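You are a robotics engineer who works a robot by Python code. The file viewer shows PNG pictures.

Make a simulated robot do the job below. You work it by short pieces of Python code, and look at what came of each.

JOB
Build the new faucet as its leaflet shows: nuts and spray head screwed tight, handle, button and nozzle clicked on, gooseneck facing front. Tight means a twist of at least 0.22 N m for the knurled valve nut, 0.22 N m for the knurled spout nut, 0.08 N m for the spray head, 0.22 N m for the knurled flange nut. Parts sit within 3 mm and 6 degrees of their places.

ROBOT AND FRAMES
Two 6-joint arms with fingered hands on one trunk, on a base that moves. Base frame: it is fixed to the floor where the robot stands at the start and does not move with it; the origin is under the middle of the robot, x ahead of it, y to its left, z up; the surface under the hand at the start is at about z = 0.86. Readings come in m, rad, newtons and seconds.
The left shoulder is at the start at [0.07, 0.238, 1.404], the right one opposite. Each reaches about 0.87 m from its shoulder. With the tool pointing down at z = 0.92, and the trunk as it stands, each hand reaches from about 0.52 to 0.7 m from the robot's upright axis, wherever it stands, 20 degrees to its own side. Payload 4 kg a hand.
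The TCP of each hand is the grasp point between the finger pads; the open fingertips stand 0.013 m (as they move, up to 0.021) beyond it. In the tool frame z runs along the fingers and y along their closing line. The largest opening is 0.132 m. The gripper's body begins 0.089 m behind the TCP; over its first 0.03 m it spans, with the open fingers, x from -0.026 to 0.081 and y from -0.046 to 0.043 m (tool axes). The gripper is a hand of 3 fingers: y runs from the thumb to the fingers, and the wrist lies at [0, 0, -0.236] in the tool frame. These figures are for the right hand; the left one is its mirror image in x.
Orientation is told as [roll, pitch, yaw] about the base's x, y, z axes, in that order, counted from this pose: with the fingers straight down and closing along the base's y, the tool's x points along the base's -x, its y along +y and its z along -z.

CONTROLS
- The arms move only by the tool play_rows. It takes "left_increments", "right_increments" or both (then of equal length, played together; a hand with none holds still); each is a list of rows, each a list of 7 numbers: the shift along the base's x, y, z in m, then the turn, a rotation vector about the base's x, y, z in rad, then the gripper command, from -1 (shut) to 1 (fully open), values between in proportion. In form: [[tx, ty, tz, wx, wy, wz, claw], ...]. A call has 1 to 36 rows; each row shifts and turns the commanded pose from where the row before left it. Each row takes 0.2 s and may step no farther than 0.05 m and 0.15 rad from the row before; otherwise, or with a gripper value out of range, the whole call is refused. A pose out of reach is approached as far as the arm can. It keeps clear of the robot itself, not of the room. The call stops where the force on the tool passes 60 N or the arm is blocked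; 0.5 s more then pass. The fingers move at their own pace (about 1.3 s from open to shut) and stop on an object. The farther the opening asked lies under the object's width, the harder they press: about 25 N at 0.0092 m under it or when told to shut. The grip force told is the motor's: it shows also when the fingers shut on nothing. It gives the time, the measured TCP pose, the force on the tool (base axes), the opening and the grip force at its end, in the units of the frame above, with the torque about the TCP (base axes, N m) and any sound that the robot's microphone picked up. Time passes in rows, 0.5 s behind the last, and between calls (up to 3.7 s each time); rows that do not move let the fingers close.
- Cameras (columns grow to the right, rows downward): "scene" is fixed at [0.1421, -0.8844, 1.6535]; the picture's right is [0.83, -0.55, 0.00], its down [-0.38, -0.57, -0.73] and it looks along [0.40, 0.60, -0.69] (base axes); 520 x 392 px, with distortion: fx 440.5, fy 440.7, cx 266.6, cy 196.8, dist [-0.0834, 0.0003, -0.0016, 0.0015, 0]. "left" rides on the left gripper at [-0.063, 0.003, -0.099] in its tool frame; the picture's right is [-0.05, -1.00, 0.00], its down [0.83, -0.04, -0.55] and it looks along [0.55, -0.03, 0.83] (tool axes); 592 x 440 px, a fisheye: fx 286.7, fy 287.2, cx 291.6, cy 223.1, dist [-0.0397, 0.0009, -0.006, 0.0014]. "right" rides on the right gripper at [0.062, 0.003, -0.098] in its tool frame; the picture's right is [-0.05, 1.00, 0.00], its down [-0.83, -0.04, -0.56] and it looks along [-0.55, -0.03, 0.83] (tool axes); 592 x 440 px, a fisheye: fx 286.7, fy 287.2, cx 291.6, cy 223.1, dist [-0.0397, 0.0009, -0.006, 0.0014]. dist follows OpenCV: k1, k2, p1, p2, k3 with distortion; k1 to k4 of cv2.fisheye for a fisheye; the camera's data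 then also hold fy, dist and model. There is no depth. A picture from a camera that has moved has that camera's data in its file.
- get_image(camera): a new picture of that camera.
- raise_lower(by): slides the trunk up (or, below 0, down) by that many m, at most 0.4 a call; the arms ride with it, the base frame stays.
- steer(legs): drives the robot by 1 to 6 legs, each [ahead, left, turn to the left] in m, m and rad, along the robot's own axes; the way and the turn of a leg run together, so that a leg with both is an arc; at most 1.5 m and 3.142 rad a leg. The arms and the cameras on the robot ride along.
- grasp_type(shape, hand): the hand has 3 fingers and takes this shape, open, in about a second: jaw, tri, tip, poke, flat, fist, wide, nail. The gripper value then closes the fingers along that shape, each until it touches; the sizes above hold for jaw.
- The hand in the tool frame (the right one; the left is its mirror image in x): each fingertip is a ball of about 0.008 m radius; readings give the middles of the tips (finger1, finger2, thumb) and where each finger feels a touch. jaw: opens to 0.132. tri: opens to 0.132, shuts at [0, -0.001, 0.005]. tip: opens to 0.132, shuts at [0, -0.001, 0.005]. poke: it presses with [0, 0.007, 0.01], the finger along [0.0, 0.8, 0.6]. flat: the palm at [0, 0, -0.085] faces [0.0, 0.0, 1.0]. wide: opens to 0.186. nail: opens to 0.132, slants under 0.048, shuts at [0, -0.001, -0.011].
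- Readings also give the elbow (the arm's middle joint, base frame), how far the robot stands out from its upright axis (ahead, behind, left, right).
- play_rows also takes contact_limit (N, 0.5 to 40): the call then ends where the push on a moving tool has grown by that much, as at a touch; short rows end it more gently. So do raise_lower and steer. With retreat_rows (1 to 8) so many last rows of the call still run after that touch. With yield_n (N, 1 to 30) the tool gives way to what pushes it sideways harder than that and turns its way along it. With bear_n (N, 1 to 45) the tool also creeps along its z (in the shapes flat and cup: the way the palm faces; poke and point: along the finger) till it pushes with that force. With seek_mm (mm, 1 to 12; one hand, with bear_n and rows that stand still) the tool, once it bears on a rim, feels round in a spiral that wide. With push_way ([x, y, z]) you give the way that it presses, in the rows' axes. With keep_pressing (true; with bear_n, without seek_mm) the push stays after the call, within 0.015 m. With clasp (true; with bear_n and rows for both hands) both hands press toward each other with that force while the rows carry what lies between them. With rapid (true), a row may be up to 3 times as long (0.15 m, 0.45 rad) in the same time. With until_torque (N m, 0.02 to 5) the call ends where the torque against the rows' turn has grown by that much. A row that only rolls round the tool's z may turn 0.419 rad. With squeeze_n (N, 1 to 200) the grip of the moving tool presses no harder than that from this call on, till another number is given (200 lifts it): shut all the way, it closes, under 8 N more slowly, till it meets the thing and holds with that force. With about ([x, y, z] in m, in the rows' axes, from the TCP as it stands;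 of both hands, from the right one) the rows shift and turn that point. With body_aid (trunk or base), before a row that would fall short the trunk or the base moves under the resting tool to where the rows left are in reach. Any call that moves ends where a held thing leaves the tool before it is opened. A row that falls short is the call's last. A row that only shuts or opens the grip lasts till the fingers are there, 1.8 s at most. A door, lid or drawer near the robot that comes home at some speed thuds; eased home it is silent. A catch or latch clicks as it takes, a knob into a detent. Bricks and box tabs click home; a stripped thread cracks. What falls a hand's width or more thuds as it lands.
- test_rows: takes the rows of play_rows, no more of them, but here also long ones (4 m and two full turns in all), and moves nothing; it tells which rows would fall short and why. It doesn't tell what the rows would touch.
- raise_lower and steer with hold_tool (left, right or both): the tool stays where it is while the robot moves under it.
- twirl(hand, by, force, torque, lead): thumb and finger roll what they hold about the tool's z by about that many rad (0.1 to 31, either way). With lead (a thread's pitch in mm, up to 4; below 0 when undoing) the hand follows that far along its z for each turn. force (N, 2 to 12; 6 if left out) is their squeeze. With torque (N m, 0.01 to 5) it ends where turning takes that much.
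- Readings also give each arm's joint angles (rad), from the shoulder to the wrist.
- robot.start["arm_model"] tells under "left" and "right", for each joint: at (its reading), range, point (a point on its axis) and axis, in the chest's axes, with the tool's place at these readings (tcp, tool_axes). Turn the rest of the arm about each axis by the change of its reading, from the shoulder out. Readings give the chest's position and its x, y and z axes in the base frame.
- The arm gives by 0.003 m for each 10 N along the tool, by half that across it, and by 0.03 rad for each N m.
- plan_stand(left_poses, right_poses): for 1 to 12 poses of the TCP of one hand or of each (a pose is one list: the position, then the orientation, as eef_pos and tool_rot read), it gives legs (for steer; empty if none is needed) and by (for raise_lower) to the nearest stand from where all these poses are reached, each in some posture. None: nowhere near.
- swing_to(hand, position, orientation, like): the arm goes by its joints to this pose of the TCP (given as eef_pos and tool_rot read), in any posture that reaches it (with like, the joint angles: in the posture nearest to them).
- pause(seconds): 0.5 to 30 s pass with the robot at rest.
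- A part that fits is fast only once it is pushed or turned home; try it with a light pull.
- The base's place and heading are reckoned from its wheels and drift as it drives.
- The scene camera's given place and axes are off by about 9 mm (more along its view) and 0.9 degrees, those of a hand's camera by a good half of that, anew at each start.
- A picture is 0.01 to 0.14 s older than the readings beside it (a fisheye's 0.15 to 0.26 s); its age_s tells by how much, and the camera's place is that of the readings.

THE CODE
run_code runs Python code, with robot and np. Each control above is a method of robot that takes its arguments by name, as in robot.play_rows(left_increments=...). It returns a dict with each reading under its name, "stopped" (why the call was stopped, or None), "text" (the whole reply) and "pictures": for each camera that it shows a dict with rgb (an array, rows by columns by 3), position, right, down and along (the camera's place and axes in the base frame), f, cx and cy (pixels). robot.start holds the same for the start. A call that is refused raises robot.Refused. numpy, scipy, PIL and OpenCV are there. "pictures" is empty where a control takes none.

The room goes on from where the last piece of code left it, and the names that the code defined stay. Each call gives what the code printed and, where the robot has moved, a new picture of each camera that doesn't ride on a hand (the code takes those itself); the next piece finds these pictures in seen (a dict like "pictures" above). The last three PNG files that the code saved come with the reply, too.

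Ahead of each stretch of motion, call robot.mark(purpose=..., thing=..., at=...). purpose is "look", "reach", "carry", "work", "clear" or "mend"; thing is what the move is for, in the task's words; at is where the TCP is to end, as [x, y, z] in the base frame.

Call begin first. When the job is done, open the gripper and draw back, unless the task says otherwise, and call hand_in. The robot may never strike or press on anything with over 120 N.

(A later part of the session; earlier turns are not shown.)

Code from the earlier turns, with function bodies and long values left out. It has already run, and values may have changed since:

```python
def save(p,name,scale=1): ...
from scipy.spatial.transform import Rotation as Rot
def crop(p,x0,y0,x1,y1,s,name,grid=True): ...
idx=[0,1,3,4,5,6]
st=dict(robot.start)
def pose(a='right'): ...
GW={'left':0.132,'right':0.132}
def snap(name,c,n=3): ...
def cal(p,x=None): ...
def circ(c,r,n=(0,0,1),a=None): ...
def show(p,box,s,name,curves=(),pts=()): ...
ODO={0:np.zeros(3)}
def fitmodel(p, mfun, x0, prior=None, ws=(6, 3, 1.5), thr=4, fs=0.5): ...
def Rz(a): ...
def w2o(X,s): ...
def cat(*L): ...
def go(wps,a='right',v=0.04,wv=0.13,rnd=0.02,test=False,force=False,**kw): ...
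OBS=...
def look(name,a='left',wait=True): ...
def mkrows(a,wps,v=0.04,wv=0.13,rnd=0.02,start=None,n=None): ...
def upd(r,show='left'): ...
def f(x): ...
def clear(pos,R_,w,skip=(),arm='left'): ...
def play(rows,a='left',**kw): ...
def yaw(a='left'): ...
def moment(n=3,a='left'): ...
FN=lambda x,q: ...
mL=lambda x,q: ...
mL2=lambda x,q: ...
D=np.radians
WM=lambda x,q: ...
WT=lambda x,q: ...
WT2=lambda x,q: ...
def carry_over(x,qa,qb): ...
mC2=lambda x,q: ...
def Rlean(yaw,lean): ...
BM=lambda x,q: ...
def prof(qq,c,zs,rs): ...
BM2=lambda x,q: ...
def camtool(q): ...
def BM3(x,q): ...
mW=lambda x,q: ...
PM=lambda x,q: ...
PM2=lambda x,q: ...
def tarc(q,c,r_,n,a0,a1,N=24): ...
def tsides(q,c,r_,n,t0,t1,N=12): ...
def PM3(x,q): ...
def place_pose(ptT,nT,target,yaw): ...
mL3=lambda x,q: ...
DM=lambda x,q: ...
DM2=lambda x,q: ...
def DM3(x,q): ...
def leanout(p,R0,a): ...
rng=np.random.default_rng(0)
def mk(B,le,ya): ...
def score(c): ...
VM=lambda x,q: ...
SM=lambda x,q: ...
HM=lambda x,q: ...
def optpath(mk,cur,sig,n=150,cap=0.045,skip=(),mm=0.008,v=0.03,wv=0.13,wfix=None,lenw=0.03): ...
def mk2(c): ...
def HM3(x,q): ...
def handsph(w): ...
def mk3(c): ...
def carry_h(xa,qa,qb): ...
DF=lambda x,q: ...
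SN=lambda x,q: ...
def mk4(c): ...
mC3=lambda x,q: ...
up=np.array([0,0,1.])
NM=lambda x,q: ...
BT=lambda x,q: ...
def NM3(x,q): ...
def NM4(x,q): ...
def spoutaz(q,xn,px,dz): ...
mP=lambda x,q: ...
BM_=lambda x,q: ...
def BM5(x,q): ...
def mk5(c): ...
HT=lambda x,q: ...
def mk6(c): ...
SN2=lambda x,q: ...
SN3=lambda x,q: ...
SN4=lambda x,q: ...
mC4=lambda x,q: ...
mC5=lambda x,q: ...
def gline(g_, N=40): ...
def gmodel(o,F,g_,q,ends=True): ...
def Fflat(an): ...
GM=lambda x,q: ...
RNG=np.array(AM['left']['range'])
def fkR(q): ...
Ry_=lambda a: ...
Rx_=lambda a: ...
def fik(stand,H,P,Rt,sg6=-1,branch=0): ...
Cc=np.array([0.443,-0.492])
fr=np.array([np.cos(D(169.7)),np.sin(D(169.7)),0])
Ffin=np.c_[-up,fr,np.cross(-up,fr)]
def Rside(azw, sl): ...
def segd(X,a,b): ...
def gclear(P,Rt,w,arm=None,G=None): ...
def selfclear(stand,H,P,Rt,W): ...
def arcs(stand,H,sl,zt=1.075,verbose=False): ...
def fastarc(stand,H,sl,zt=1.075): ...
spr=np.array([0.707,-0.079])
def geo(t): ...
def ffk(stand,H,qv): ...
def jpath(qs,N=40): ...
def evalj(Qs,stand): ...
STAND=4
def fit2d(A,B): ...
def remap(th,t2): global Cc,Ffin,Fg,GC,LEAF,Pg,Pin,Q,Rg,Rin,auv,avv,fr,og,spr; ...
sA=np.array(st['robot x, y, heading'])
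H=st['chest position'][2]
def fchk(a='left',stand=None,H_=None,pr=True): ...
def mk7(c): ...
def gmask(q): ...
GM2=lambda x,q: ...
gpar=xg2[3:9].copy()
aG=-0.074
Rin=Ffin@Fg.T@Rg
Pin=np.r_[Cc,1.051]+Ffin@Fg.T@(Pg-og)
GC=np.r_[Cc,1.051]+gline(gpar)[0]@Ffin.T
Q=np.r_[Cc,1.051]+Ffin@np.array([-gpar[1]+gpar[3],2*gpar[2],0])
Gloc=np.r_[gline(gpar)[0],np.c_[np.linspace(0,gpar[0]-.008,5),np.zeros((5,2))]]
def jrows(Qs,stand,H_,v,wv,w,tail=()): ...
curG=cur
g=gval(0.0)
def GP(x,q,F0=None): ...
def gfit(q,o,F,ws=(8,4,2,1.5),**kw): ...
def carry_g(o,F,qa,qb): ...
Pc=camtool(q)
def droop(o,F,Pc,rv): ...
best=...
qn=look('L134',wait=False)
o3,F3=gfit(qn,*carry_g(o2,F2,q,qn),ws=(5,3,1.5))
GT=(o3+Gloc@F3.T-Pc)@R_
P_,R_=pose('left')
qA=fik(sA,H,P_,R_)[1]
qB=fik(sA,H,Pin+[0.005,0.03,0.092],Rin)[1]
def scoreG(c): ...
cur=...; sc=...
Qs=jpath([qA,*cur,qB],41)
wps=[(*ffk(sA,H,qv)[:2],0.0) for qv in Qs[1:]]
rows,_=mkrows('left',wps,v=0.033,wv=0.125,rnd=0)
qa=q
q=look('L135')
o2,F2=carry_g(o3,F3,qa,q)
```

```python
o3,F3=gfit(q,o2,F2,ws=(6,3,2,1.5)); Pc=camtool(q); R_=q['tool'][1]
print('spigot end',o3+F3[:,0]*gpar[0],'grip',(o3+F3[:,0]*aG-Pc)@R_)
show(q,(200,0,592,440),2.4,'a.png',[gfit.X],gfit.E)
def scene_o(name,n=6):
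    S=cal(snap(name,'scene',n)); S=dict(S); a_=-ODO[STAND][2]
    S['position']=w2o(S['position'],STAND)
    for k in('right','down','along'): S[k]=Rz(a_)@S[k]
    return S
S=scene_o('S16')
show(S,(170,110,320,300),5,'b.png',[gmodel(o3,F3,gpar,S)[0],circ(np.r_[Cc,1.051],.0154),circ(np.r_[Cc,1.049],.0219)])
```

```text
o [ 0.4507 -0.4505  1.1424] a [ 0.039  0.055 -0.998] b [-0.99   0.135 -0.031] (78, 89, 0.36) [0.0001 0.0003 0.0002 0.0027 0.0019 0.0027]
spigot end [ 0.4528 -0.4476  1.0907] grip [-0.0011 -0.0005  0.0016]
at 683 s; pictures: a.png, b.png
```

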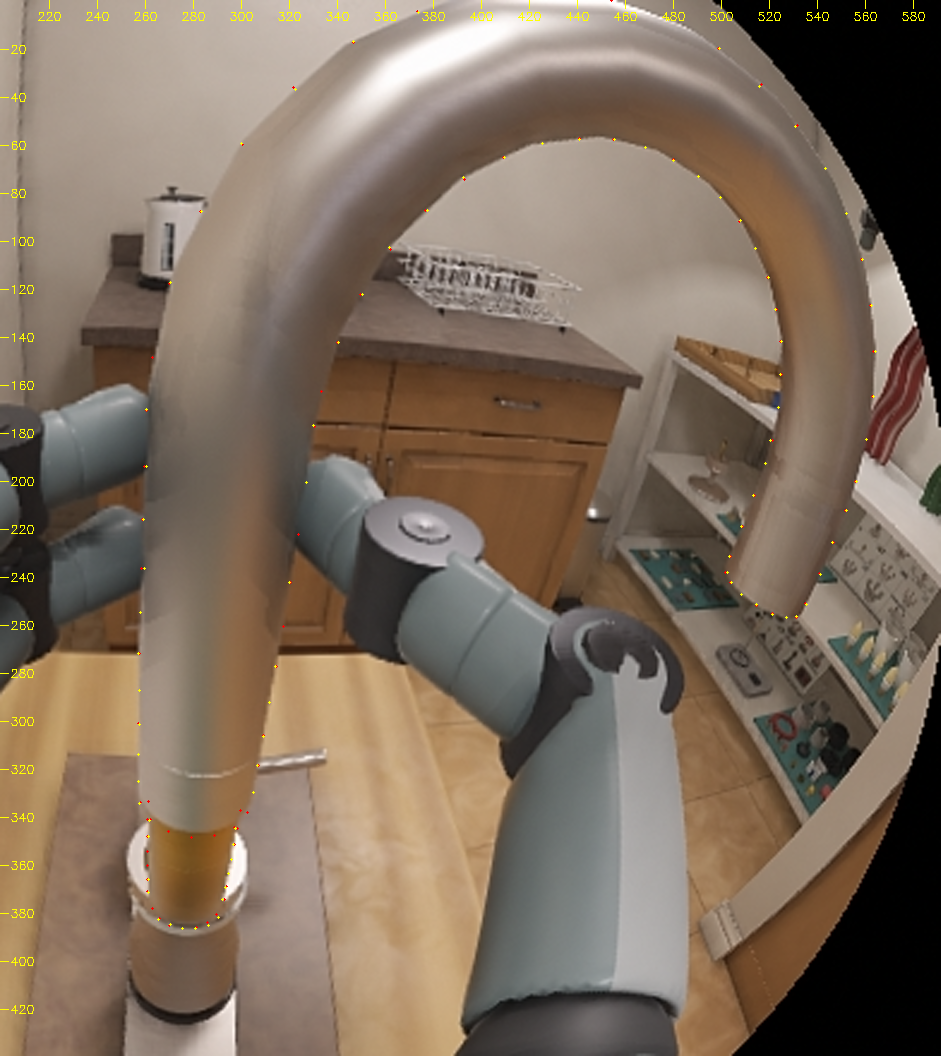

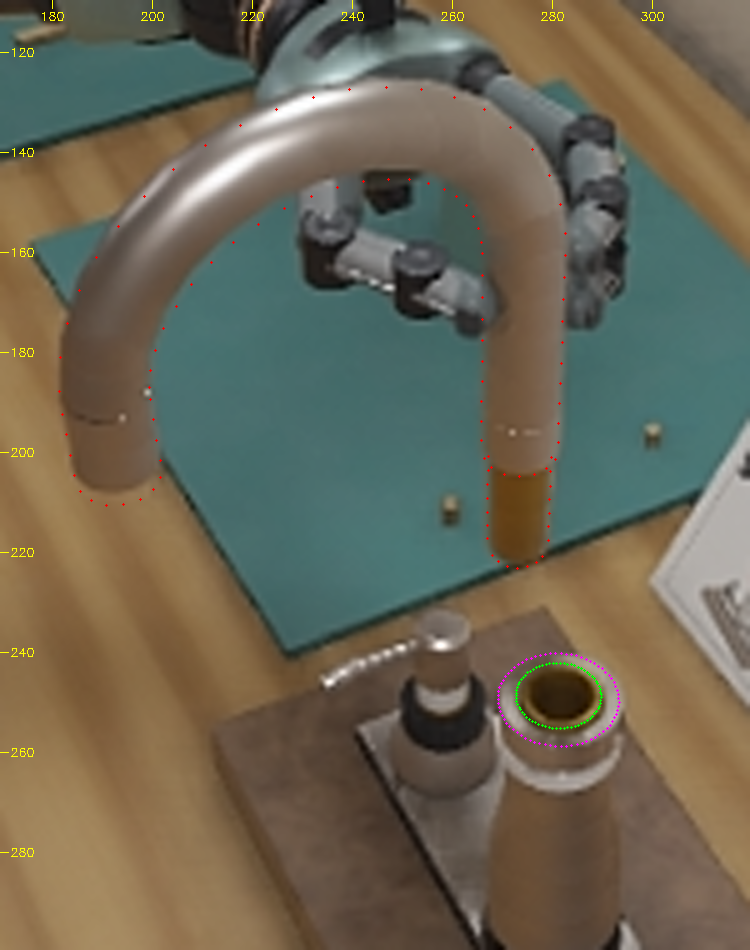

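```python
def gmove(o,F,q,endpt,Ft=None):
    Ft=Ffin if Ft is None else Ft; D_=Ft@F.T; e=o+F[:,0]*gpar[0]; Pc=camtool(q)
    return np.array(endpt)+D_@(Pc-e)-Pc,Rot.from_matrix(D_).as_rotvec()
d,rv=gmove(o3,F3,q,np.r_[Cc,1.062]); print(d,rv)
P_,R_=pose('left'); Rn=Rot.from_rotvec(rv).as_matrix()@R_
r=go([(P_+d*[0.9,0.9,0.5],Rn,0.0),(P_+d,Rn,0.0)],'left',v=0.012,wv=0.03,rnd=0.005)
qa=q; q=look('L136'); o3,F3=gfit(q,*carry_g(o3,F3,qa,q),ws=(4,2,1.5)); e=o3+F3[:,0]*gpar[0]; print('end',e)
show(q,(220,300,350,440),7,'a.png',[gfit.X,circ(np.r_[Cc,1.051],.0154),circ(np.r_[Cc,1.049],.0219)])
S=scene_o('S17'); show(S,(250,200,315,280),12,'b.png',[gmodel(o3,F3,gpar,S)[0],circ(np.r_[Cc,1.051],.0154),circ(np.r_[Cc,1.049],.0219)])
```

```text
[-0.0045 -0.0314 -0.0285] [-0.0546  0.0403 -0.0418]
l t685.6  pos [ 0.4455 -0.484   1.1881] rpy [-2.708 -1.502  0.916] F [-0.6, 0.3, -2.6] M [-0.04, -0.14, -0.01] w 0.0214 g 24.8 chest 1.485
   left_touch : [[-0.0109, 0.0119, 0.0049], [0.0116, 0.0129, 0.0039], [0.0001, -0.0148, 0.0026]]
o [ 0.4431 -0.4873  1.1156] a [ 0.001 -0.004 -1.   ] b [-0.982  0.188 -0.002] (83, 93, 0.35) [0.0001 0.0002 0.0002 0.0026 0.0018 0.0024]
end [ 0.4431 -0.4875  1.0638]
at 686 s; pictures: scene, a.png, b.png
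```

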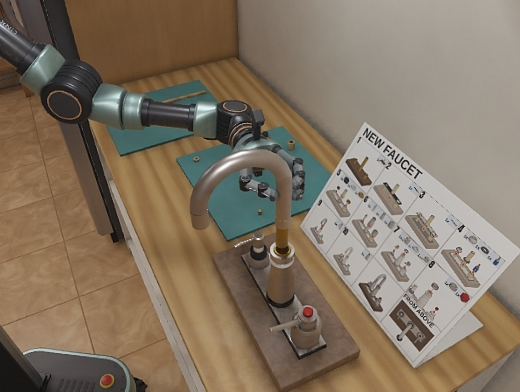

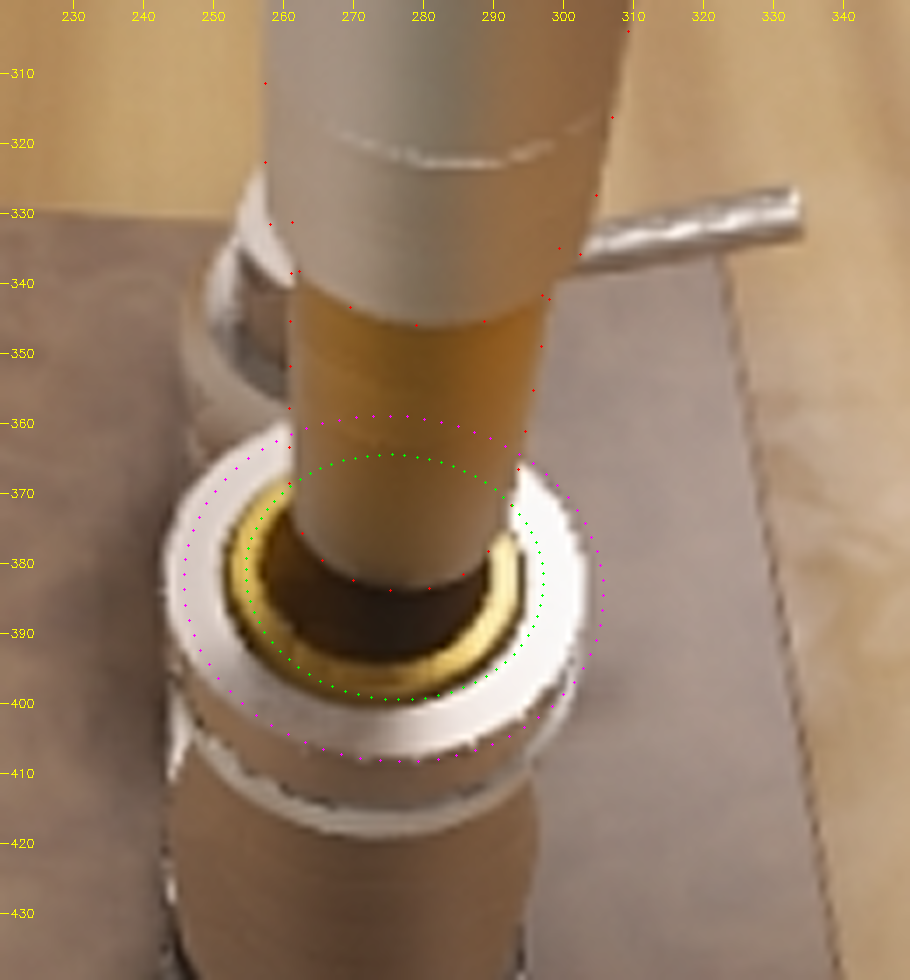

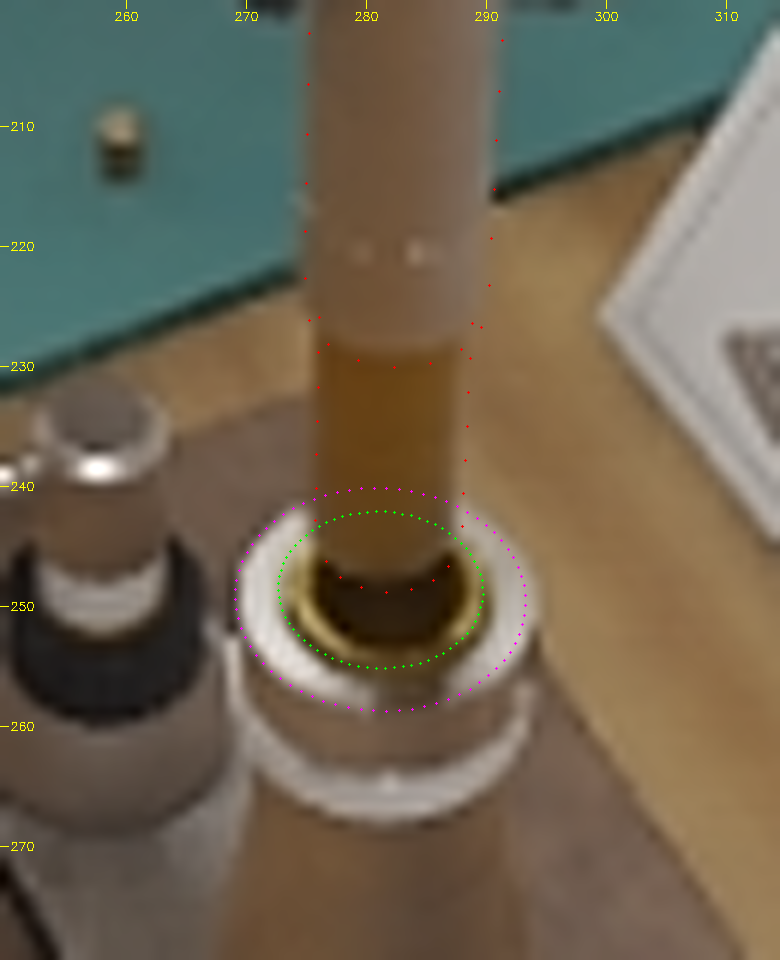

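```python
def JM(x,qq):
    c=x[:3].copy(); e_=x[3:6].copy()
    if qq['cam']=='scene': sft=qq['right']*x[6]+qq['down']*x[7]; c+=sft; e_+=sft
    a_=-F3[:,0]
    parts=[tarc(qq,c,.012,up,-1.5,1.5,14),tarc(qq,c-[0,0,.002],.0219,up,-1.9,1.9,24),tsides(qq,e_,.0109,a_,0.018,0.048,8),tarc(qq,e_,.0102,a_,-1.1,1.1,10),tarc(qq,e_+a_*gpar[0],.013,a_,-1.0,1.0,10),tsides(qq,e_,.013,a_,0.056,0.095,8)]
    if qq['cam']!='scene': parts.append(tarc(qq,c,.0148,up,-1.6,1.6,14))
    return cat(*parts)
x0=np.r_[0.4452,-0.4868,1.051,e,0,-0.001]
xj,E,s,sd=fitmodel([q,S],JM,x0,prior=lambda y:[(y[2]-1.051)/.002,*((y[3:6]-e)/.0004)],ws=(3,2,1.5),thr=2); print(xj,s,sd); print('offset',xj[:3]-xj[3:6])
show(q,(220,300,350,440),7,'a.png',[JM(xj,q)[0]],E[:1]); show(S,(250,200,315,280),12,'b.png',[JM(xj,S)[0]],E[1:])
```

```text
[ 0.445  -0.4874  1.0495  0.4432 -0.4874  1.064  -0.0008 -0.0015] (170, 178, 0.3) [0.0001 0.0002 0.0006 0.0001 0.0002 0.0004 0.0002 0.0005]
offset [ 0.0018  0.     -0.0145]
at 686 s; pictures: a.png, b.png
```

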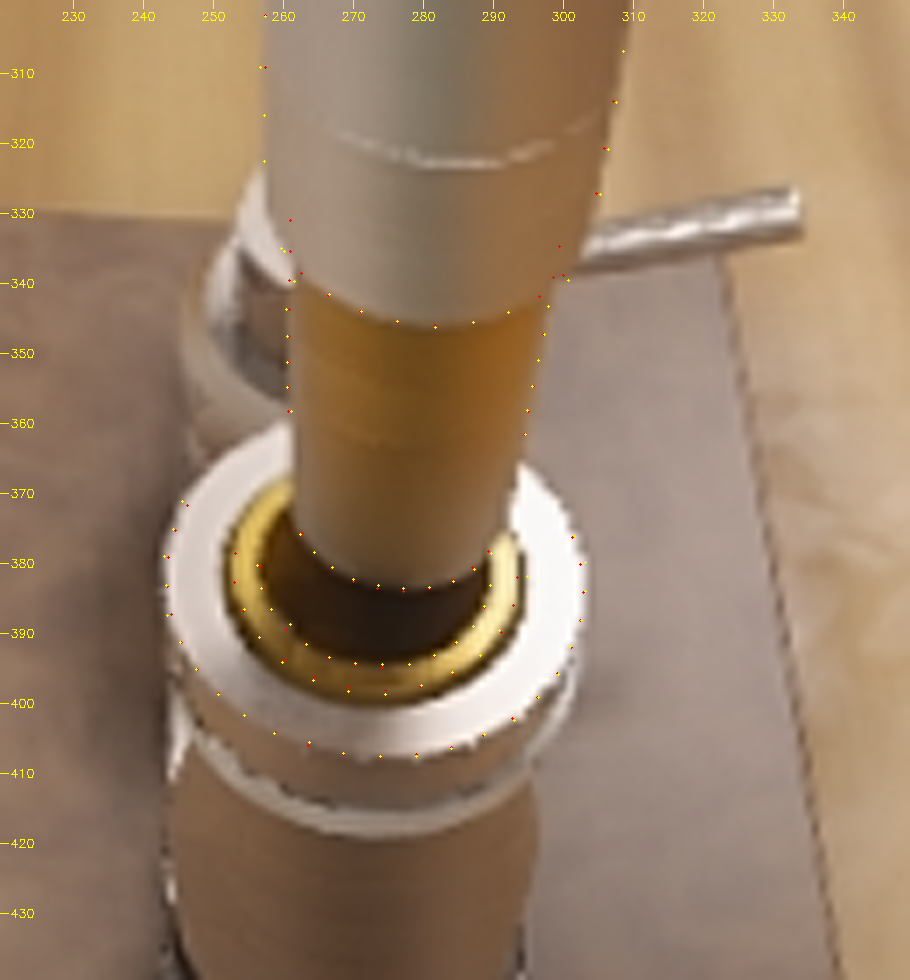

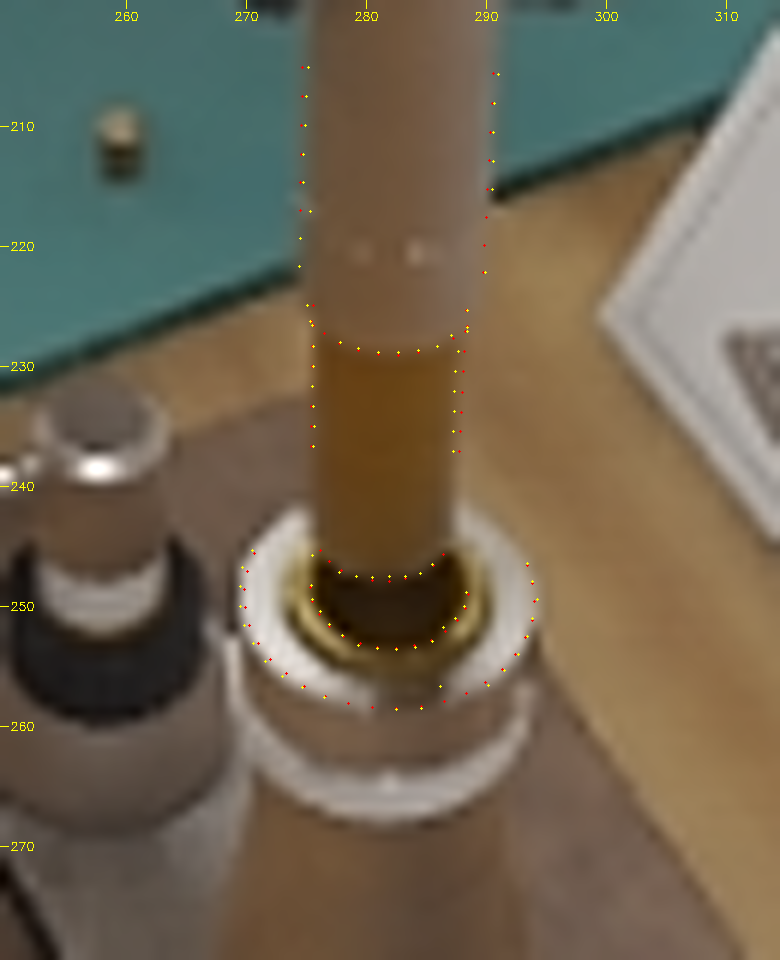

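```python
robot.mark(purpose='work',thing='gooseneck',at=[0.4473,-0.484,1.122])
rows=[[0.0009,0,-0.005,0,0,0,g]]*2+[[0,0,-0.002,0,0,0,g]]*5+[[0,0,-0.005,0,0,0,g]]*8+[[0,0,-0.002,0,0,0,g]]*6
print(robot.test_rows(left_increments=rows)['text'][:60])
r=play(rows,contact_limit=6.0)
qa=q; q=look('L137'); o3,F3=gfit(q,*carry_g(o3,F3,qa,q),ws=(4,2,1.5))
show(q,(200,250,380,440),5,'a.png',[gfit.X])
```

```text
left hand would fall short: row 18, 21 (row 18: the arm is s
l t690.1  pos [ 0.4467 -0.4827  1.1251] rpy [-2.723 -1.503  0.932] F [-0.2, -0.3, -3.2] M [-0.03, -0.15, -0.03] w 0.0214 g 24.9 chest 1.486
   left_touch : [[-0.0111, 0.0109, 0.0048], [0.0122, 0.0127, 0.0039], [0.0002, -0.0142, 0.0027]]
   left hand out of reach, approached as far as the arm can : row 18 (row 18: the arm is stretched; short by 0.004 m and 0.0 rad)
o [ 0.4434 -0.4856  1.0495] a [ 0.003 -0.011 -1.   ] b [-0.983  0.182 -0.005] (64, 83, 0.32) [0.0002 0.0002 0.0002 0.0023 0.0023 0.0023]
at 691 s; pictures: scene, a.png
```

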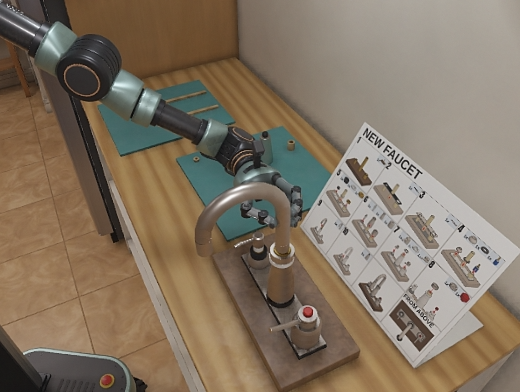

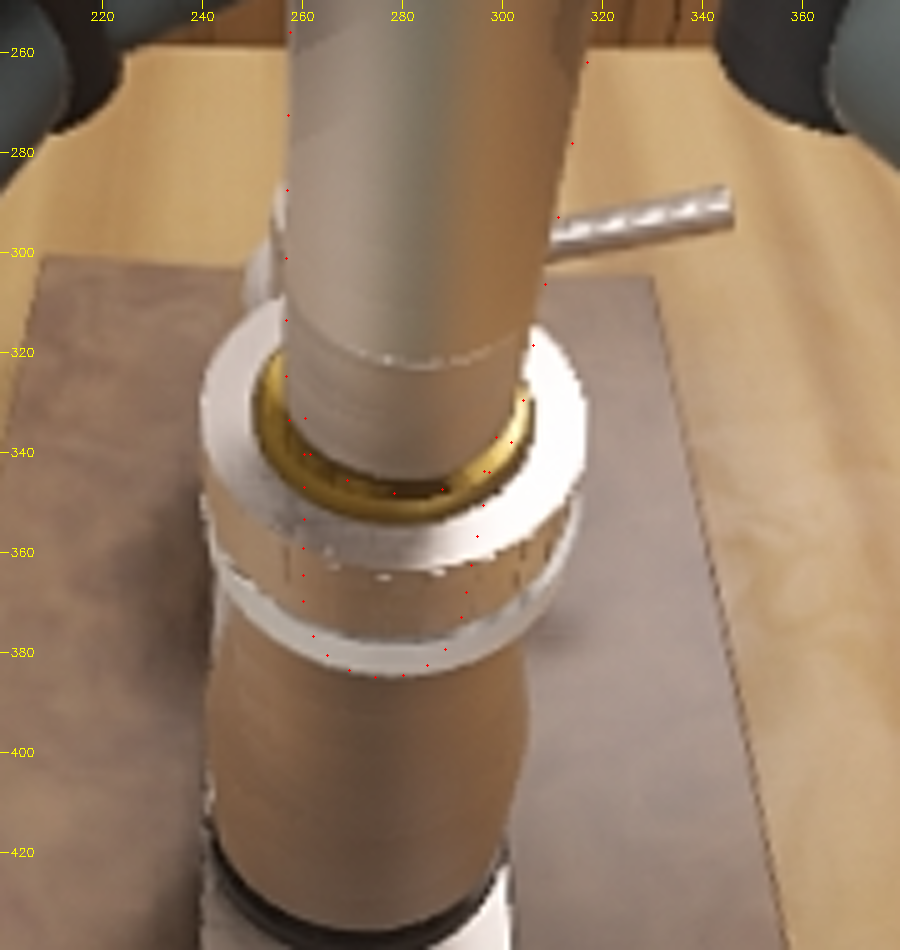

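```python
q=look('L138')
save(q,'L138.png',2)
s=scene_o('S18')
save(s,'S18.png',2)
print(st['left_eef_pos'],st['left_tool_rot'],st['left_wrist_force'],st['left_width'],st['left_joint angles'],st['chest position'],st['trunk travel left (down, up)'])
```

```text
[0.4468, -0.4827, 1.125] [-2.717, -1.502, 0.928] [-0.4, 0.0, -2.9] 0.0214 [0.829, 0.063, 0.0, 0.23, 1.892, -1.241, -0.543] [-0.1275, -0.0819, 1.4863] [-0.931, 0.009]
at 691 s; pictures: scene, L138.png, S18.png
```

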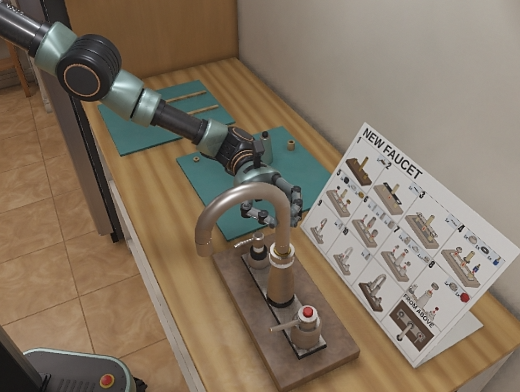

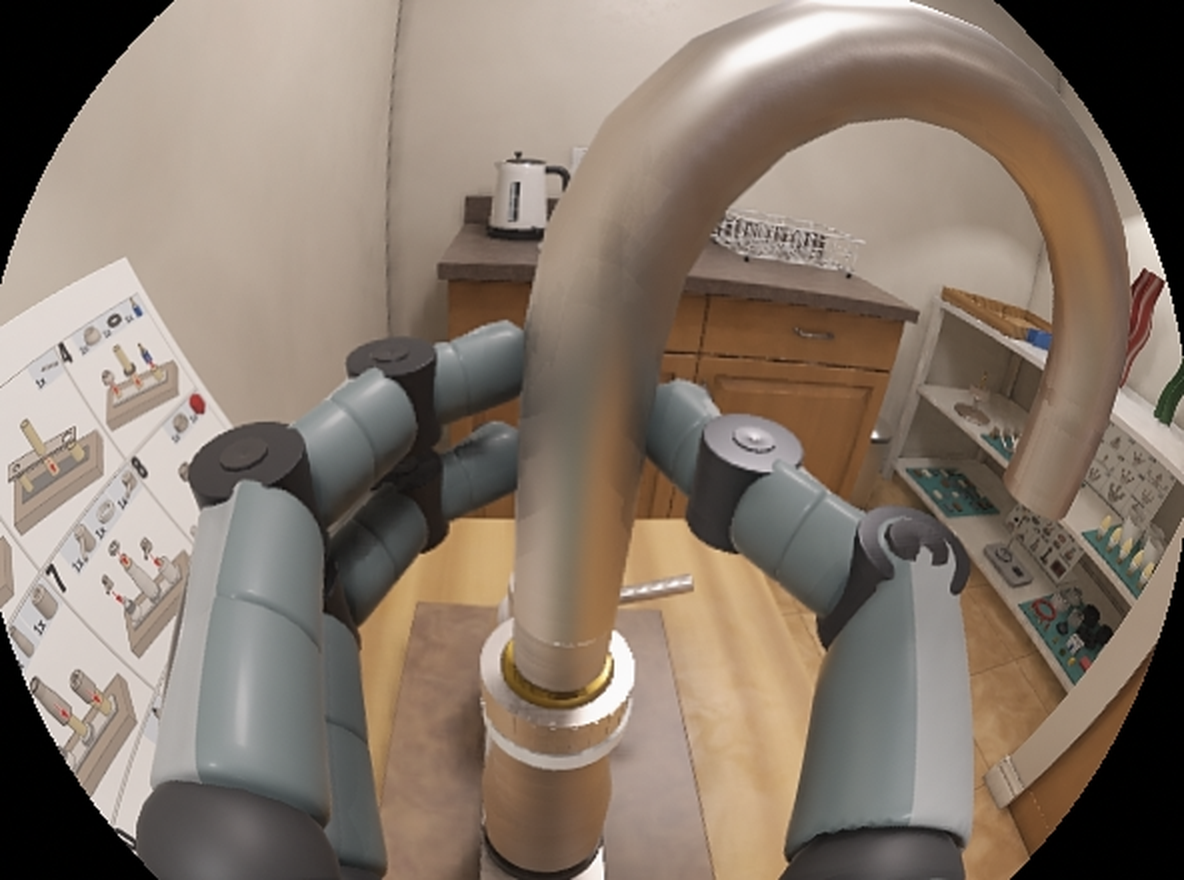

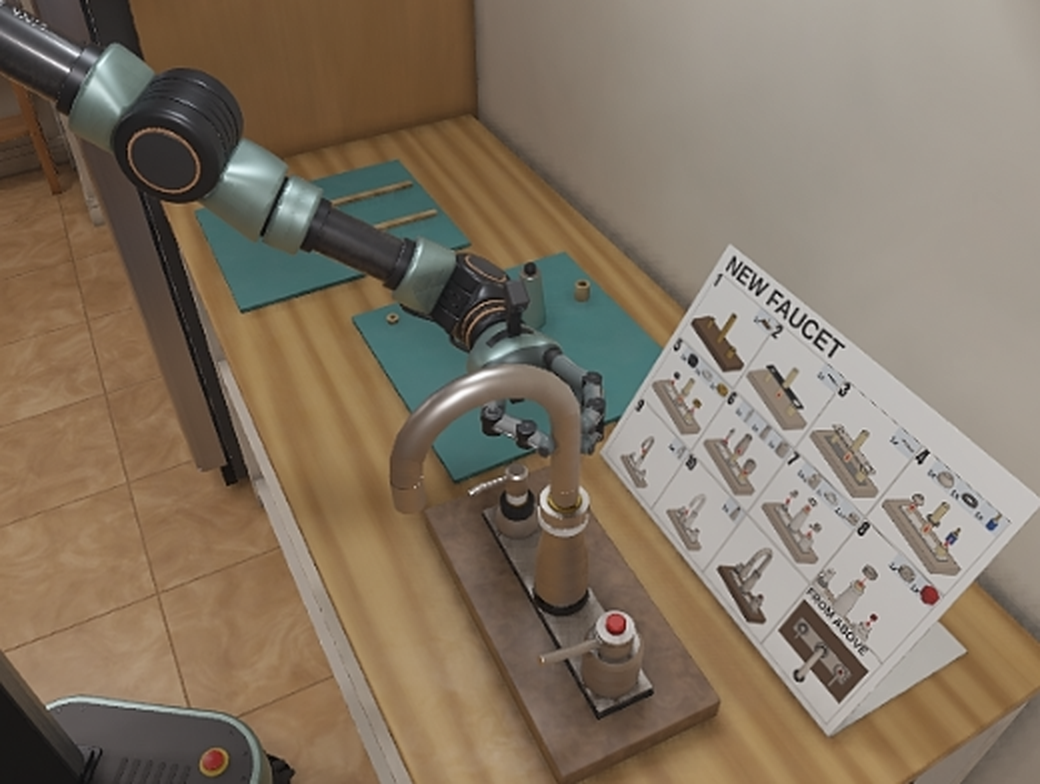

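```python
robot.mark(purpose='carry',thing='gooseneck',at=[0.4467,-0.4827,1.121])
r=robot.raise_lower(by=-0.008,contact_limit=7)
upd(r)
print(r['text'][:900])
q=look('L139')
print(st.get('left_mean force'),st['left_moment'])
crop(q,200,250,380,420,5,'L139c.png',grid=False)
```

```text
l t692.4 STOP the force on the tool changed by as much as was asked; the commanded pose is now the measured one pos [ 0.4472 -0.484   1.1212] rpy [-2.714 -1.502  0.922] F [-0.2, 0.8, 2.0] M [-0.02, -0.11, -0.02] w 0.0214 g 24.5 chest 1.481
   left_touch : [[-0.0104, 0.0122, 0.0051], [0.0123, 0.0129, 0.0038], [-0.0003, -0.0147, 0.0026]]
time_s: 692.4
left_eef_pos: [0.4472, -0.484, 1.1212]
left_tool_rot: [-2.714, -1.502, 0.922]
left_wrist_force: [-0.2, 0.8, 2.0]
left_moment: [-0.02, -0.11, -0.02]
left_width: 0.0214
left_grasp_force: 24.5
left_shape: tip
left_fingertips: [[-0.012, 0.0166, 0.0049], [0.0117, 0.0172, 0.0051], [0.0001, -0.0187, 0.0042]]
left_touch: [[-0.0104, 0.0122, 0.0051], [0.0123, 0.0129, 0.0038], [-0.0003, -0.0147, 0.0026]]
left_joint angles: [0.836, 0.061, 0.0, 0.225, 1.892, -1.241, -0.541]
left_elbow: [0.2859, -0.0972, 1.29]
right_eef_pos: [-0.1129, -0.6123, 1.3415]
right_tool_rot: [-0.002, 0.003, -0.711]
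right_wrist_force: [0.0, 0.2, -0.3]
right_moment: [0.02, 0.01, 0.03]
right_width: 0.1316
right_grasp_force: 0.1
right_shape: jaw
right_fingertips: [[0.0124, 0.0741, 0.0053], [-0.0116, 0.0744, 0.0055], [-0.0007, -0.0747, 0.0038]]
right_joint angles: [0.234, 1.756, 0.0, 2.203, -1.285, 1.653, 2.194]
righ
[-0.07, 0.04, 0.84] [-0.01, -0.11, 0.01]
at 693 s; pictures: scene, L139c.png
```

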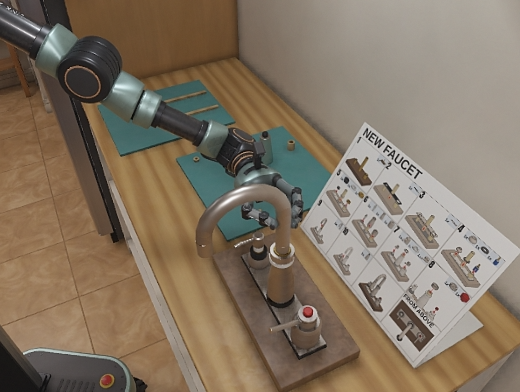

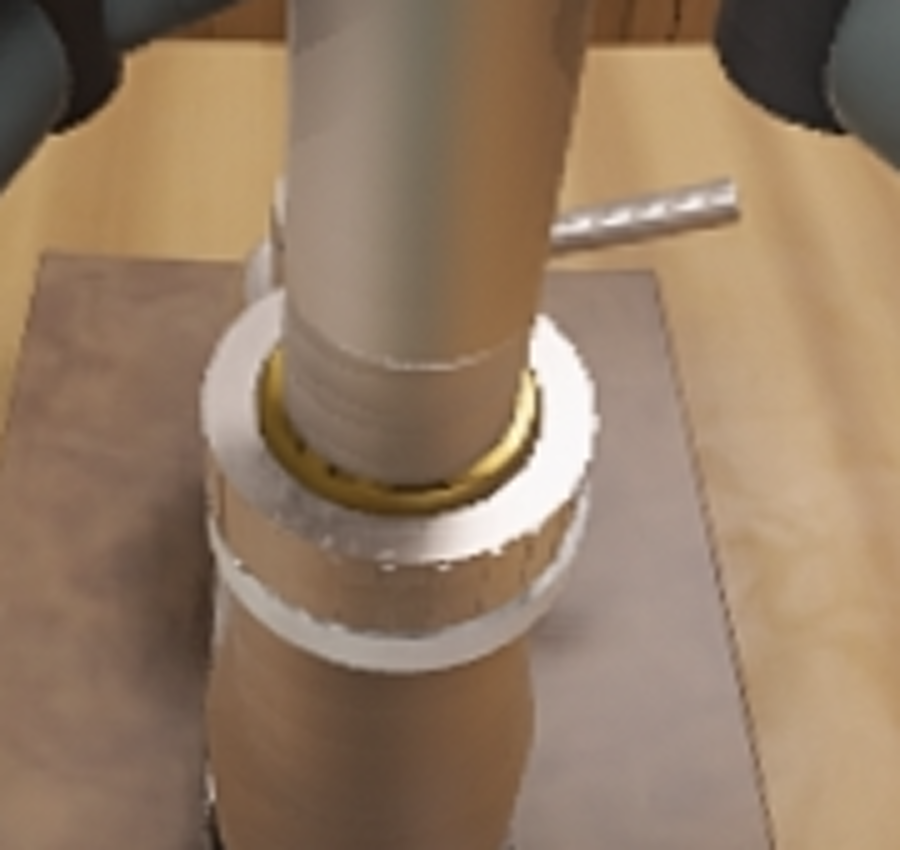

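```python
robot.mark(purpose='work',thing='gooseneck',at=[0.447,-0.484,1.118])
r=robot.raise_lower(by=-0.005,contact_limit=11)
upd(r)
print(r['stopped'], r.get('heard'))
q0=q
q=look('L140')
print(st.get('left_mean force'),st['left_moment'])
crop(q,200,250,380,420,5,'L140c.png',grid=False)
print(camtool(q0),camtool(q))
```

```text
l t694.2 STOP the force on the tool changed by as much as was asked; the commanded pose is now the measured one pos [ 0.4471 -0.4843  1.1211] rpy [-2.815 -1.498  1.021] F [-0.7, 1.2, 2.3] M [0.01, -0.05, -0.02] w 0.0219 g 25.3 chest 1.476
   left_touch : [[-0.0118, 0.0116, 0.0053], [0.012, 0.0129, 0.0043], [0.0004, -0.0143, 0.0032]]
the force on the tool changed by as much as was asked; the commanded pose is now the measured one None
[-0.66, 0.44, 1.3] [-0.03, -0.07, 0.01]
[ 0.446  -0.484   1.1207] [ 0.446  -0.4855  1.1204]
at 695 s; pictures: scene, L140c.png
```

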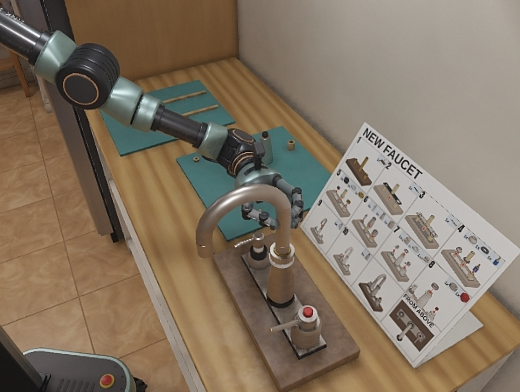

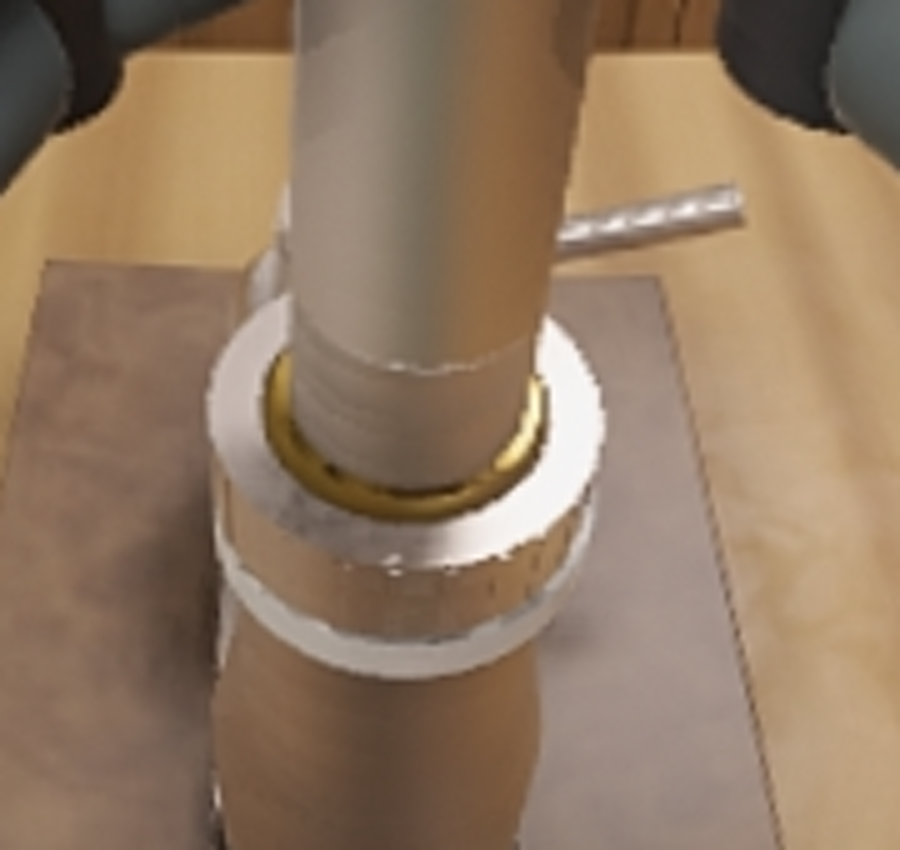

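```python
print('o3',o3,'F3',np.round(F3,3),'fr',fr, 'Cc',Cc)
o4,F4=o3+np.array([0,0,-0.004]),F3
res=gfit(q,o4,F4)
print(res)
```

```text
o3 [ 0.4434 -0.4856  1.0495] F3 [[ 0.003 -0.983  0.182]
 [-0.011  0.182  0.983]
 [-1.    -0.005 -0.01 ]] fr [-0.9844  0.1757  0.    ] Cc [ 0.4433 -0.4859]
o [ 0.4451 -0.4831  1.047 ] a [ 0.001  0.017 -1.   ] b [-0.985  0.171  0.002] (61, 73, 0.35) [0.0002 0.0003 0.0003 0.0033 0.0029 0.0022]
(array([ 0.4451, -0.4831,  1.047 ]), array([[ 0.0012, -0.9853,  0.1706],
       [ 0.017 ,  0.1706,  0.9852],
       [-0.9999,  0.0017,  0.0169]]))
at 695 s; pictures: none, as the robot has not moved
```

```python
o4,F4=res
print(st['robot x, y, heading'],st['chest position'])
S4=np.array(st['robot x, y, heading']); H=1.476
P,Rt=pose('left')
print('fik now',fik(S4,H,P,Rt))
print('Q',Q,'spr',spr,'GC',np.shape(GC),np.round(GC[[0,-1]],3))
S5=np.array([S4[0],S4[1],D(-72)])
for Hh in (1.476,1.485):
    print(Hh,arcs(S5,Hh,D(48)))
arcs(S5,1.476,D(48),verbose=True)
for az in (130,150,170,190):
    print(az,[ (np.round(x,2) if not np.isscalar(x) else round(x,3)) for x in fik(S5,H,np.r_[spr[:2],0.915],Rside(D(az),D(48)))], clear(np.r_[spr[:2],0.915],Rside(D(az),D(48)),0.06))
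print(OBS.keys() if isinstance(OBS,dict) else OBS)
```

```text
[-0.1304, -0.0781, -0.707] [-0.1269, -0.0821, 1.4759]
fik now (np.float64(-0.004020084192554951), array([ 0.8016,  0.0578,  0.    ,  0.2885,  1.8866, -1.2327, -0.5169]), array([0.0814, 0.054 , 1.476 ]), array([ 0.2846, -0.0953,  1.2757]), array([ 0.4985, -0.2544,  1.1045]))
Q [ 0.3052 -0.4613  1.1115] spr [ 0.706  -0.0721] GC (36, 3) [[ 0.443 -0.486  1.055]
 [ 0.305 -0.461  1.114]]
1.476 (0, 0, 0)
1.485 (0, 0, 0)
20 -18 [ 0.28  0.57  0.    1.42  1.3  -1.72 -3.07] False
25 3 [ 0.23  0.6   0.    1.48  1.33 -1.64 -2.99] False
30 24 [ 0.18  0.63  0.    1.54  1.34 -1.56 -2.9 ] False
35 46 [ 0.12  0.66  0.    1.6   1.35 -1.47 -2.81] False
40 69 [ 0.07  0.68  0.    1.65  1.35 -1.39 -2.72] False
45 93 [ 0.02  0.71  0.    1.71  1.34 -1.31 -2.63] False
50 97 [-0.03  0.73  0.    1.76  1.31 -1.23 -2.53] False
55 88 [-0.07  0.74  0.    1.81  1.27 -1.16 -2.42] False
60 82 [-0.11  0.75  0.    1.86  1.21 -1.09 -2.3 ] False
65 77 [-0.15  0.75  0.    1.91  1.14 -1.05 -2.18] False
70 74 [-0.18  0.74  0.    1.95  1.05 -1.01 -2.05] False
75 73 [-0.2   0.72  0.    1.99  0.95 -0.99 -1.93] False
80 74 [-0.22  0.69  0.    2.03  0.84 -0.99 -1.81] False
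85 77 [-0.23  0.65  0.    2.06  0.73 -1.01 -1.69] False
90 81 [-0.24  0.6   0.    2.09  0.61 -1.04 -1.6 ] False
95 87 [-0.24  0.54  0.    2.12  0.5  -1.07 -1.51] False
100 93 [-0.24  0.47  0.    2.14  0.39 -1.11 -1.45] False
105 89 [-0.23  0.4   0.    2.15  0.28 -1.15 -1.39] False
110 87 [-0.22  0.31  0.    2.16  0.17 -1.19 -1.35] False
115 86 [-0.21  0.23  0.    2.16  0.06 -1.22 -1.31] False
120 87 [-0.2   0.15  0.    2.16 -0.05 -1.25 -1.28] False
125 88 [-0.19  0.07  0.    2.15 -0.16 -1.27 -1.24] False
130 92 [-0.17 -0.01  0.    2.14 -0.27 -1.28 -1.21] False
135 80 [-0.16 -0.08  0.    2.12 -0.38 -1.29 -1.16] False
140 65 [-0.14 -0.14  0.    2.1  -0.48 -1.3  -1.11] False
145 51 [-0.11 -0.19  0.    2.07 -0.57 -1.31 -1.05] False
150 40 [-0.09 -0.24  0.    2.04 -0.67 -1.33 -0.98] False
155 31 [-0.06 -0.27  0.    2.01 -0.75 -1.35 -0.9 ] False
160 25 [-0.03 -0.3   0.    1.97 -0.82 -1.38 -0.83] False
165 20 [ 0.   -0.32  0.    1.92 -0.89 -1.41 -0.74] False
170 17 [ 0.04 -0.33  0.    1.88 -0.94 -1.46 -0.66] False
175 16 [ 0.08 -0.33  0.    1.83 -0.98 -1.51 -0.58] False
180 17 [ 0.12 -0.33  0.    1.78 -1.02 -1.56 -0.49] False
185 18 [ 0.16 -0.33  0.    1.73 -1.04 -1.62 -0.41] False
190 21 [ 0.2  -0.32  0.    1.67 -1.05 -1.68 -0.33] False
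195 24 [ 0.25 -0.3   0.    1.61 -1.05 -1.74 -0.24] False
200 28 [ 0.29 -0.29  0.    1.56 -1.04 -1.8  -0.16] False
205 32 [ 0.34 -0.27  0.    1.5  -1.03 -1.86 -0.08] False
210 20 [ 0.38 -0.25  0.    1.44 -1.   -1.92  0.01] False
215 6 [ 0.43 -0.23  0.    1.37 -0.97 -1.97  0.09] False
220 -5 [ 0.47 -0.21  0.    1.31 -0.93 -2.02  0.18] False
225 -17 [ 0.51 -0.19  0.    1.25 -0.88 -2.07  0.27] False
230 -27 [ 0.55 -0.16  0.    1.19 -0.83 -2.11  0.37] False
235 -36 [ 0.59 -0.14  0.    1.13 -0.77 -2.15  0.46] False
240 -43 [ 0.63 -0.12  0.    1.06 -0.71 -2.18  0.56] False
245 -49 [ 0.67 -0.1   0.    1.   -0.64 -2.2   0.66] False
250 -54 [ 0.71 -0.07  0.    0.94 -0.57 -2.22  0.76] False
255 -57 [ 0.75 -0.05  0.    0.88 -0.49 -2.23  0.86] False
260 -59 [ 0.78 -0.03  0.    0.82 -0.42 -2.24  0.96] False
265 -60 [ 0.81 -0.01  0.    0.77 -0.34 -2.24  1.06] False
270 -60 [ 0.84  0.02  0.    0.71 -0.27 -2.24  1.15] False
275 -59 [ 0.86  0.04  0.    0.67 -0.19 -2.24  1.24] False
280 -57 [ 0.89  0.06  0.    0.63 -0.12 -2.23  1.33] False
285 -56 [ 0.9   0.08  0.    0.59 -0.05 -2.22  1.42] False
290 -54 [ 0.91  0.11  0.    0.57  0.02 -2.22  1.5 ] False
295 -53 [ 0.92  0.13  0.    0.56  0.09 -2.22  1.59] False
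300 -53 [ 0.91  0.15  0.    0.57  0.16 -2.22  1.67] False
305 -54 [ 0.9   0.17  0.    0.59  0.24 -2.22  1.76] False
310 -54 [ 0.88  0.2   0.    0.62  0.31 -2.22  1.85] False
315 -54 [ 0.86  0.22  0.    0.65  0.39 -2.22  1.94] False
320 -54 [ 0.83  0.25  0.    0.7   0.47 -2.22  2.04] False
130 [np.float64(-0.021), array([-0.32,  0.95,  0.  ,  0.47,  2.64, -0.61,  3.08]), array([ 0.12, -0.08,  1.48]), array([0.36, 0.03, 1.29]), array([0.6 , 0.05, 1.09])] (-0.013, 'spray')
150 [np.float64(0.036), array([-0.58,  1.  ,  0.  ,  0.9 ,  2.43, -0.08, -2.53]), array([ 0.12, -0.08,  1.48]), array([0.35, 0.07, 1.31]), array([0.57, 0.01, 1.09])] (-0.013, 'spray')
170 [np.float64(0.055), array([-0.56,  0.99,  0.  ,  1.06,  0.2 , -0.34, -0.06]), array([ 0.12, -0.08,  1.48]), array([0.35, 0.07, 1.31]), array([ 0.55, -0.04,  1.09])] (-0.013, 'spray')
190 [np.float64(0.055), array([-0.4 ,  0.94,  0.  ,  1.06,  0.21, -0.69,  0.07]), array([ 0.12, -0.08,  1.48]), array([0.35, 0.05, 1.29]), array([ 0.55, -0.1 ,  1.09])] (-0.013, 'spray')
dict_keys(['pump', 'button', 'spray', 'peg1', 'peg2', 'pL', 'pC', 'pR', 'rails'])
at 695 s; pictures: none, as the robot has not moved
```

```python
EXTRA=np.zeros((0,4))
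print(OBS)
for Hh in (1.45,1.476,1.485):
    print(Hh,arcs(S5,Hh,D(48)))
for az in range(20,230,10):
    Pp=np.r_[Q[:2],1.075]; Rr=Rside(D(az),D(48))
    m,qq,sh_,el,W=fik(S5,1.476,Pp,Rr)
    print(az,round(m*1000),np.round(qq,2),'g',np.round(gclear(Pp,Rr,0.05),3),'c',clear(Pp,Rr,0.05),'self',np.round(selfclear(S5,1.476,Pp,Rr,W),3),np.round(el,2),np.round(W,2))
```

```text
{'pump': [array([ 0.799 , -0.0703,  0.011 ,  0.893 ])], 'button': [array([0.5416, 0.0429, 0.009 , 0.876 ])], 'spray': [array([ 0.7062, -0.0728,  0.019 ,  0.965 ])], 'peg1': [array([ 0.5666, -0.2423,  0.004 ,  0.882 ])], 'peg2': [array([ 0.6856, -0.2577,  0.004 ,  0.88  ])], 'pL': [array([ 0.4619, -0.3854,  0.012 ,  0.944 ]), array([ 0.4619, -0.3854,  0.0185,  0.941 ]), array([ 0.4619, -0.3854,  0.024 ,  0.915 ]), array([ 0.4619, -0.3854,  0.0112,  0.956 ]), array([ 0.4619, -0.3854,  0.004 ,  0.97  ]), array([ 0.461 , -0.3854,  0.012 ,  0.987 ]), array([ 0.4413, -0.382 ,  0.004 ,  0.982 ]), array([ 0.4314, -0.3803,  0.004 ,  0.982 ]), array([ 0.4216, -0.3785,  0.004 ,  0.982 ]), array([ 0.4117, -0.3768,  0.004 ,  0.982 ])], 'pC': [array([ 0.4433, -0.4859,  0.023 ,  1.052 ]), array([ 0.4433, -0.4859,  0.026 ,  0.98  ])], 'pR': [array([ 0.4264, -0.5865,  0.0275,  0.957 ]), array([ 0.4264, -0.5865,  0.018 ,  0.9825]), array([ 0.3969, -0.5814,  0.005 ,  0.988 ]), array([ 0.387 , -0.5797,  0.005 ,  0.988 ]), array([ 0.3772, -0.578 ,  0.005 ,  0.988 ]), array([ 0.3673, -0.5762,  0.005 ,  0.988 ]), array([ 0.3555, -0.5742,  0.005 ,  0.988 ]), array([ 0.4264, -0.5865,  0.009 ,  0.993 ])], 'rails': [array([0.5984, 0.3866, 0.006 , 0.88  ]), array([0.6383, 0.3805, 0.006 , 0.88  ]), array([0.6356, 0.2704, 0.006 , 0.88  ])]}
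1.45 (180, 30, 210)
1.476 (180, 30, 210)
1.485 (185, 30, 215)
20 -19 [ 0.28  0.57  0.    1.42  1.3  -1.72 -3.07] g 0.007 c (0.056, 'pC') self 0.334 [ 0.32 -0.12  1.23] [ 0.45 -0.41  1.25]
30 25 [ 0.18  0.63  0.    1.54  1.34 -1.56 -2.9 ] g 0.017 c (0.071, 'pC') self 0.327 [ 0.32 -0.09  1.23] [ 0.44 -0.38  1.25]
40 70 [ 0.07  0.68  0.    1.65  1.35 -1.39 -2.72] g 0.018 c (0.068, 'pC') self 0.322 [ 0.33 -0.06  1.23] [ 0.43 -0.36  1.25]
50 97 [-0.03  0.73  0.    1.76  1.31 -1.23 -2.53] g 0.018 c (0.068, 'pC') self 0.312 [ 0.33 -0.03  1.24] [ 0.41 -0.34  1.25]
60 82 [-0.11  0.75  0.    1.86  1.21 -1.09 -2.3 ] g 0.018 c (0.069, 'pC') self 0.284 [ 0.33 -0.01  1.24] [ 0.38 -0.32  1.25]
70 74 [-0.18  0.74  0.    1.95  1.05 -1.01 -2.05] g 0.018 c (0.073, 'pC') self 0.257 [0.32 0.   1.24] [ 0.36 -0.31  1.25]
80 74 [-0.22  0.69  0.    2.03  0.84 -0.99 -1.81] g 0.018 c (0.077, 'pC') self 0.23 [0.31 0.01 1.23] [ 0.33 -0.31  1.25]
90 82 [-0.24  0.6   0.    2.09  0.61 -1.04 -1.6 ] g 0.018 c (0.078, 'pC') self 0.206 [0.28 0.01 1.21] [ 0.31 -0.3   1.25]
100 93 [-0.24  0.47  0.    2.14  0.39 -1.11 -1.45] g 0.018 c (0.079, 'pC') self 0.185 [0.25 0.   1.19] [ 0.28 -0.31  1.25]
110 88 [-0.22  0.31  0.    2.16  0.17 -1.19 -1.35] g 0.018 c (0.082, 'pC') self 0.169 [ 0.2  -0.01  1.17] [ 0.25 -0.31  1.25]
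120 87 [-0.2   0.15  0.    2.16 -0.05 -1.25 -1.28] g 0.018 c (0.085, 'pC') self 0.161 [ 0.15 -0.03  1.16] [ 0.23 -0.32  1.25]
130 92 [-0.17 -0.01  0.    2.14 -0.27 -1.28 -1.21] g 0.018 c (0.09, 'pC') self 0.16 [ 0.11 -0.05  1.15] [ 0.2  -0.34  1.25]
140 65 [-0.14 -0.14  0.    2.1  -0.48 -1.3  -1.11] g 0.018 c (0.095, 'pC') self 0.167 [ 0.07 -0.08  1.16] [ 0.18 -0.36  1.25]
150 41 [-0.09 -0.24  0.    2.04 -0.67 -1.33 -0.98] g 0.018 c (0.101, 'pC') self 0.182 [ 0.05 -0.1   1.16] [ 0.17 -0.38  1.25]
160 25 [-0.03 -0.3   0.    1.97 -0.82 -1.38 -0.83] g 0.018 c (0.107, 'pC') self 0.202 [ 0.04 -0.13  1.17] [ 0.16 -0.41  1.25]
170 18 [ 0.04 -0.33  0.    1.88 -0.94 -1.46 -0.66] g 0.018 c (0.105, 'pC') self 0.225 [ 0.03 -0.15  1.17] [ 0.15 -0.43  1.25]
180 17 [ 0.12 -0.33  0.    1.78 -1.02 -1.56 -0.49] g 0.018 c (0.099, 'pC') self 0.25 [ 0.04 -0.17  1.18] [ 0.15 -0.46  1.25]
190 21 [ 0.2  -0.32  0.    1.67 -1.05 -1.68 -0.33] g 0.018 c (0.093, 'pC') self 0.277 [ 0.05 -0.19  1.18] [ 0.15 -0.49  1.25]
200 28 [ 0.29 -0.29  0.    1.56 -1.04 -1.8  -0.16] g 0.018 c (0.088, 'pC') self 0.305 [ 0.07 -0.22  1.19] [ 0.16 -0.52  1.25]
210 20 [ 0.38 -0.25  0.    1.44 -1.   -1.92  0.01] g 0.018 c (0.084, 'pC') self 0.316 [ 0.09 -0.24  1.2 ] [ 0.17 -0.54  1.25]
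220 -6 [ 0.47 -0.21  0.    1.31 -0.93 -2.02  0.18] g 0.018 c (0.081, 'pC') self 0.322 [ 0.11 -0.26  1.21] [ 0.18 -0.56  1.25]
at 695 s; pictures: none, as the robot has not moved
```

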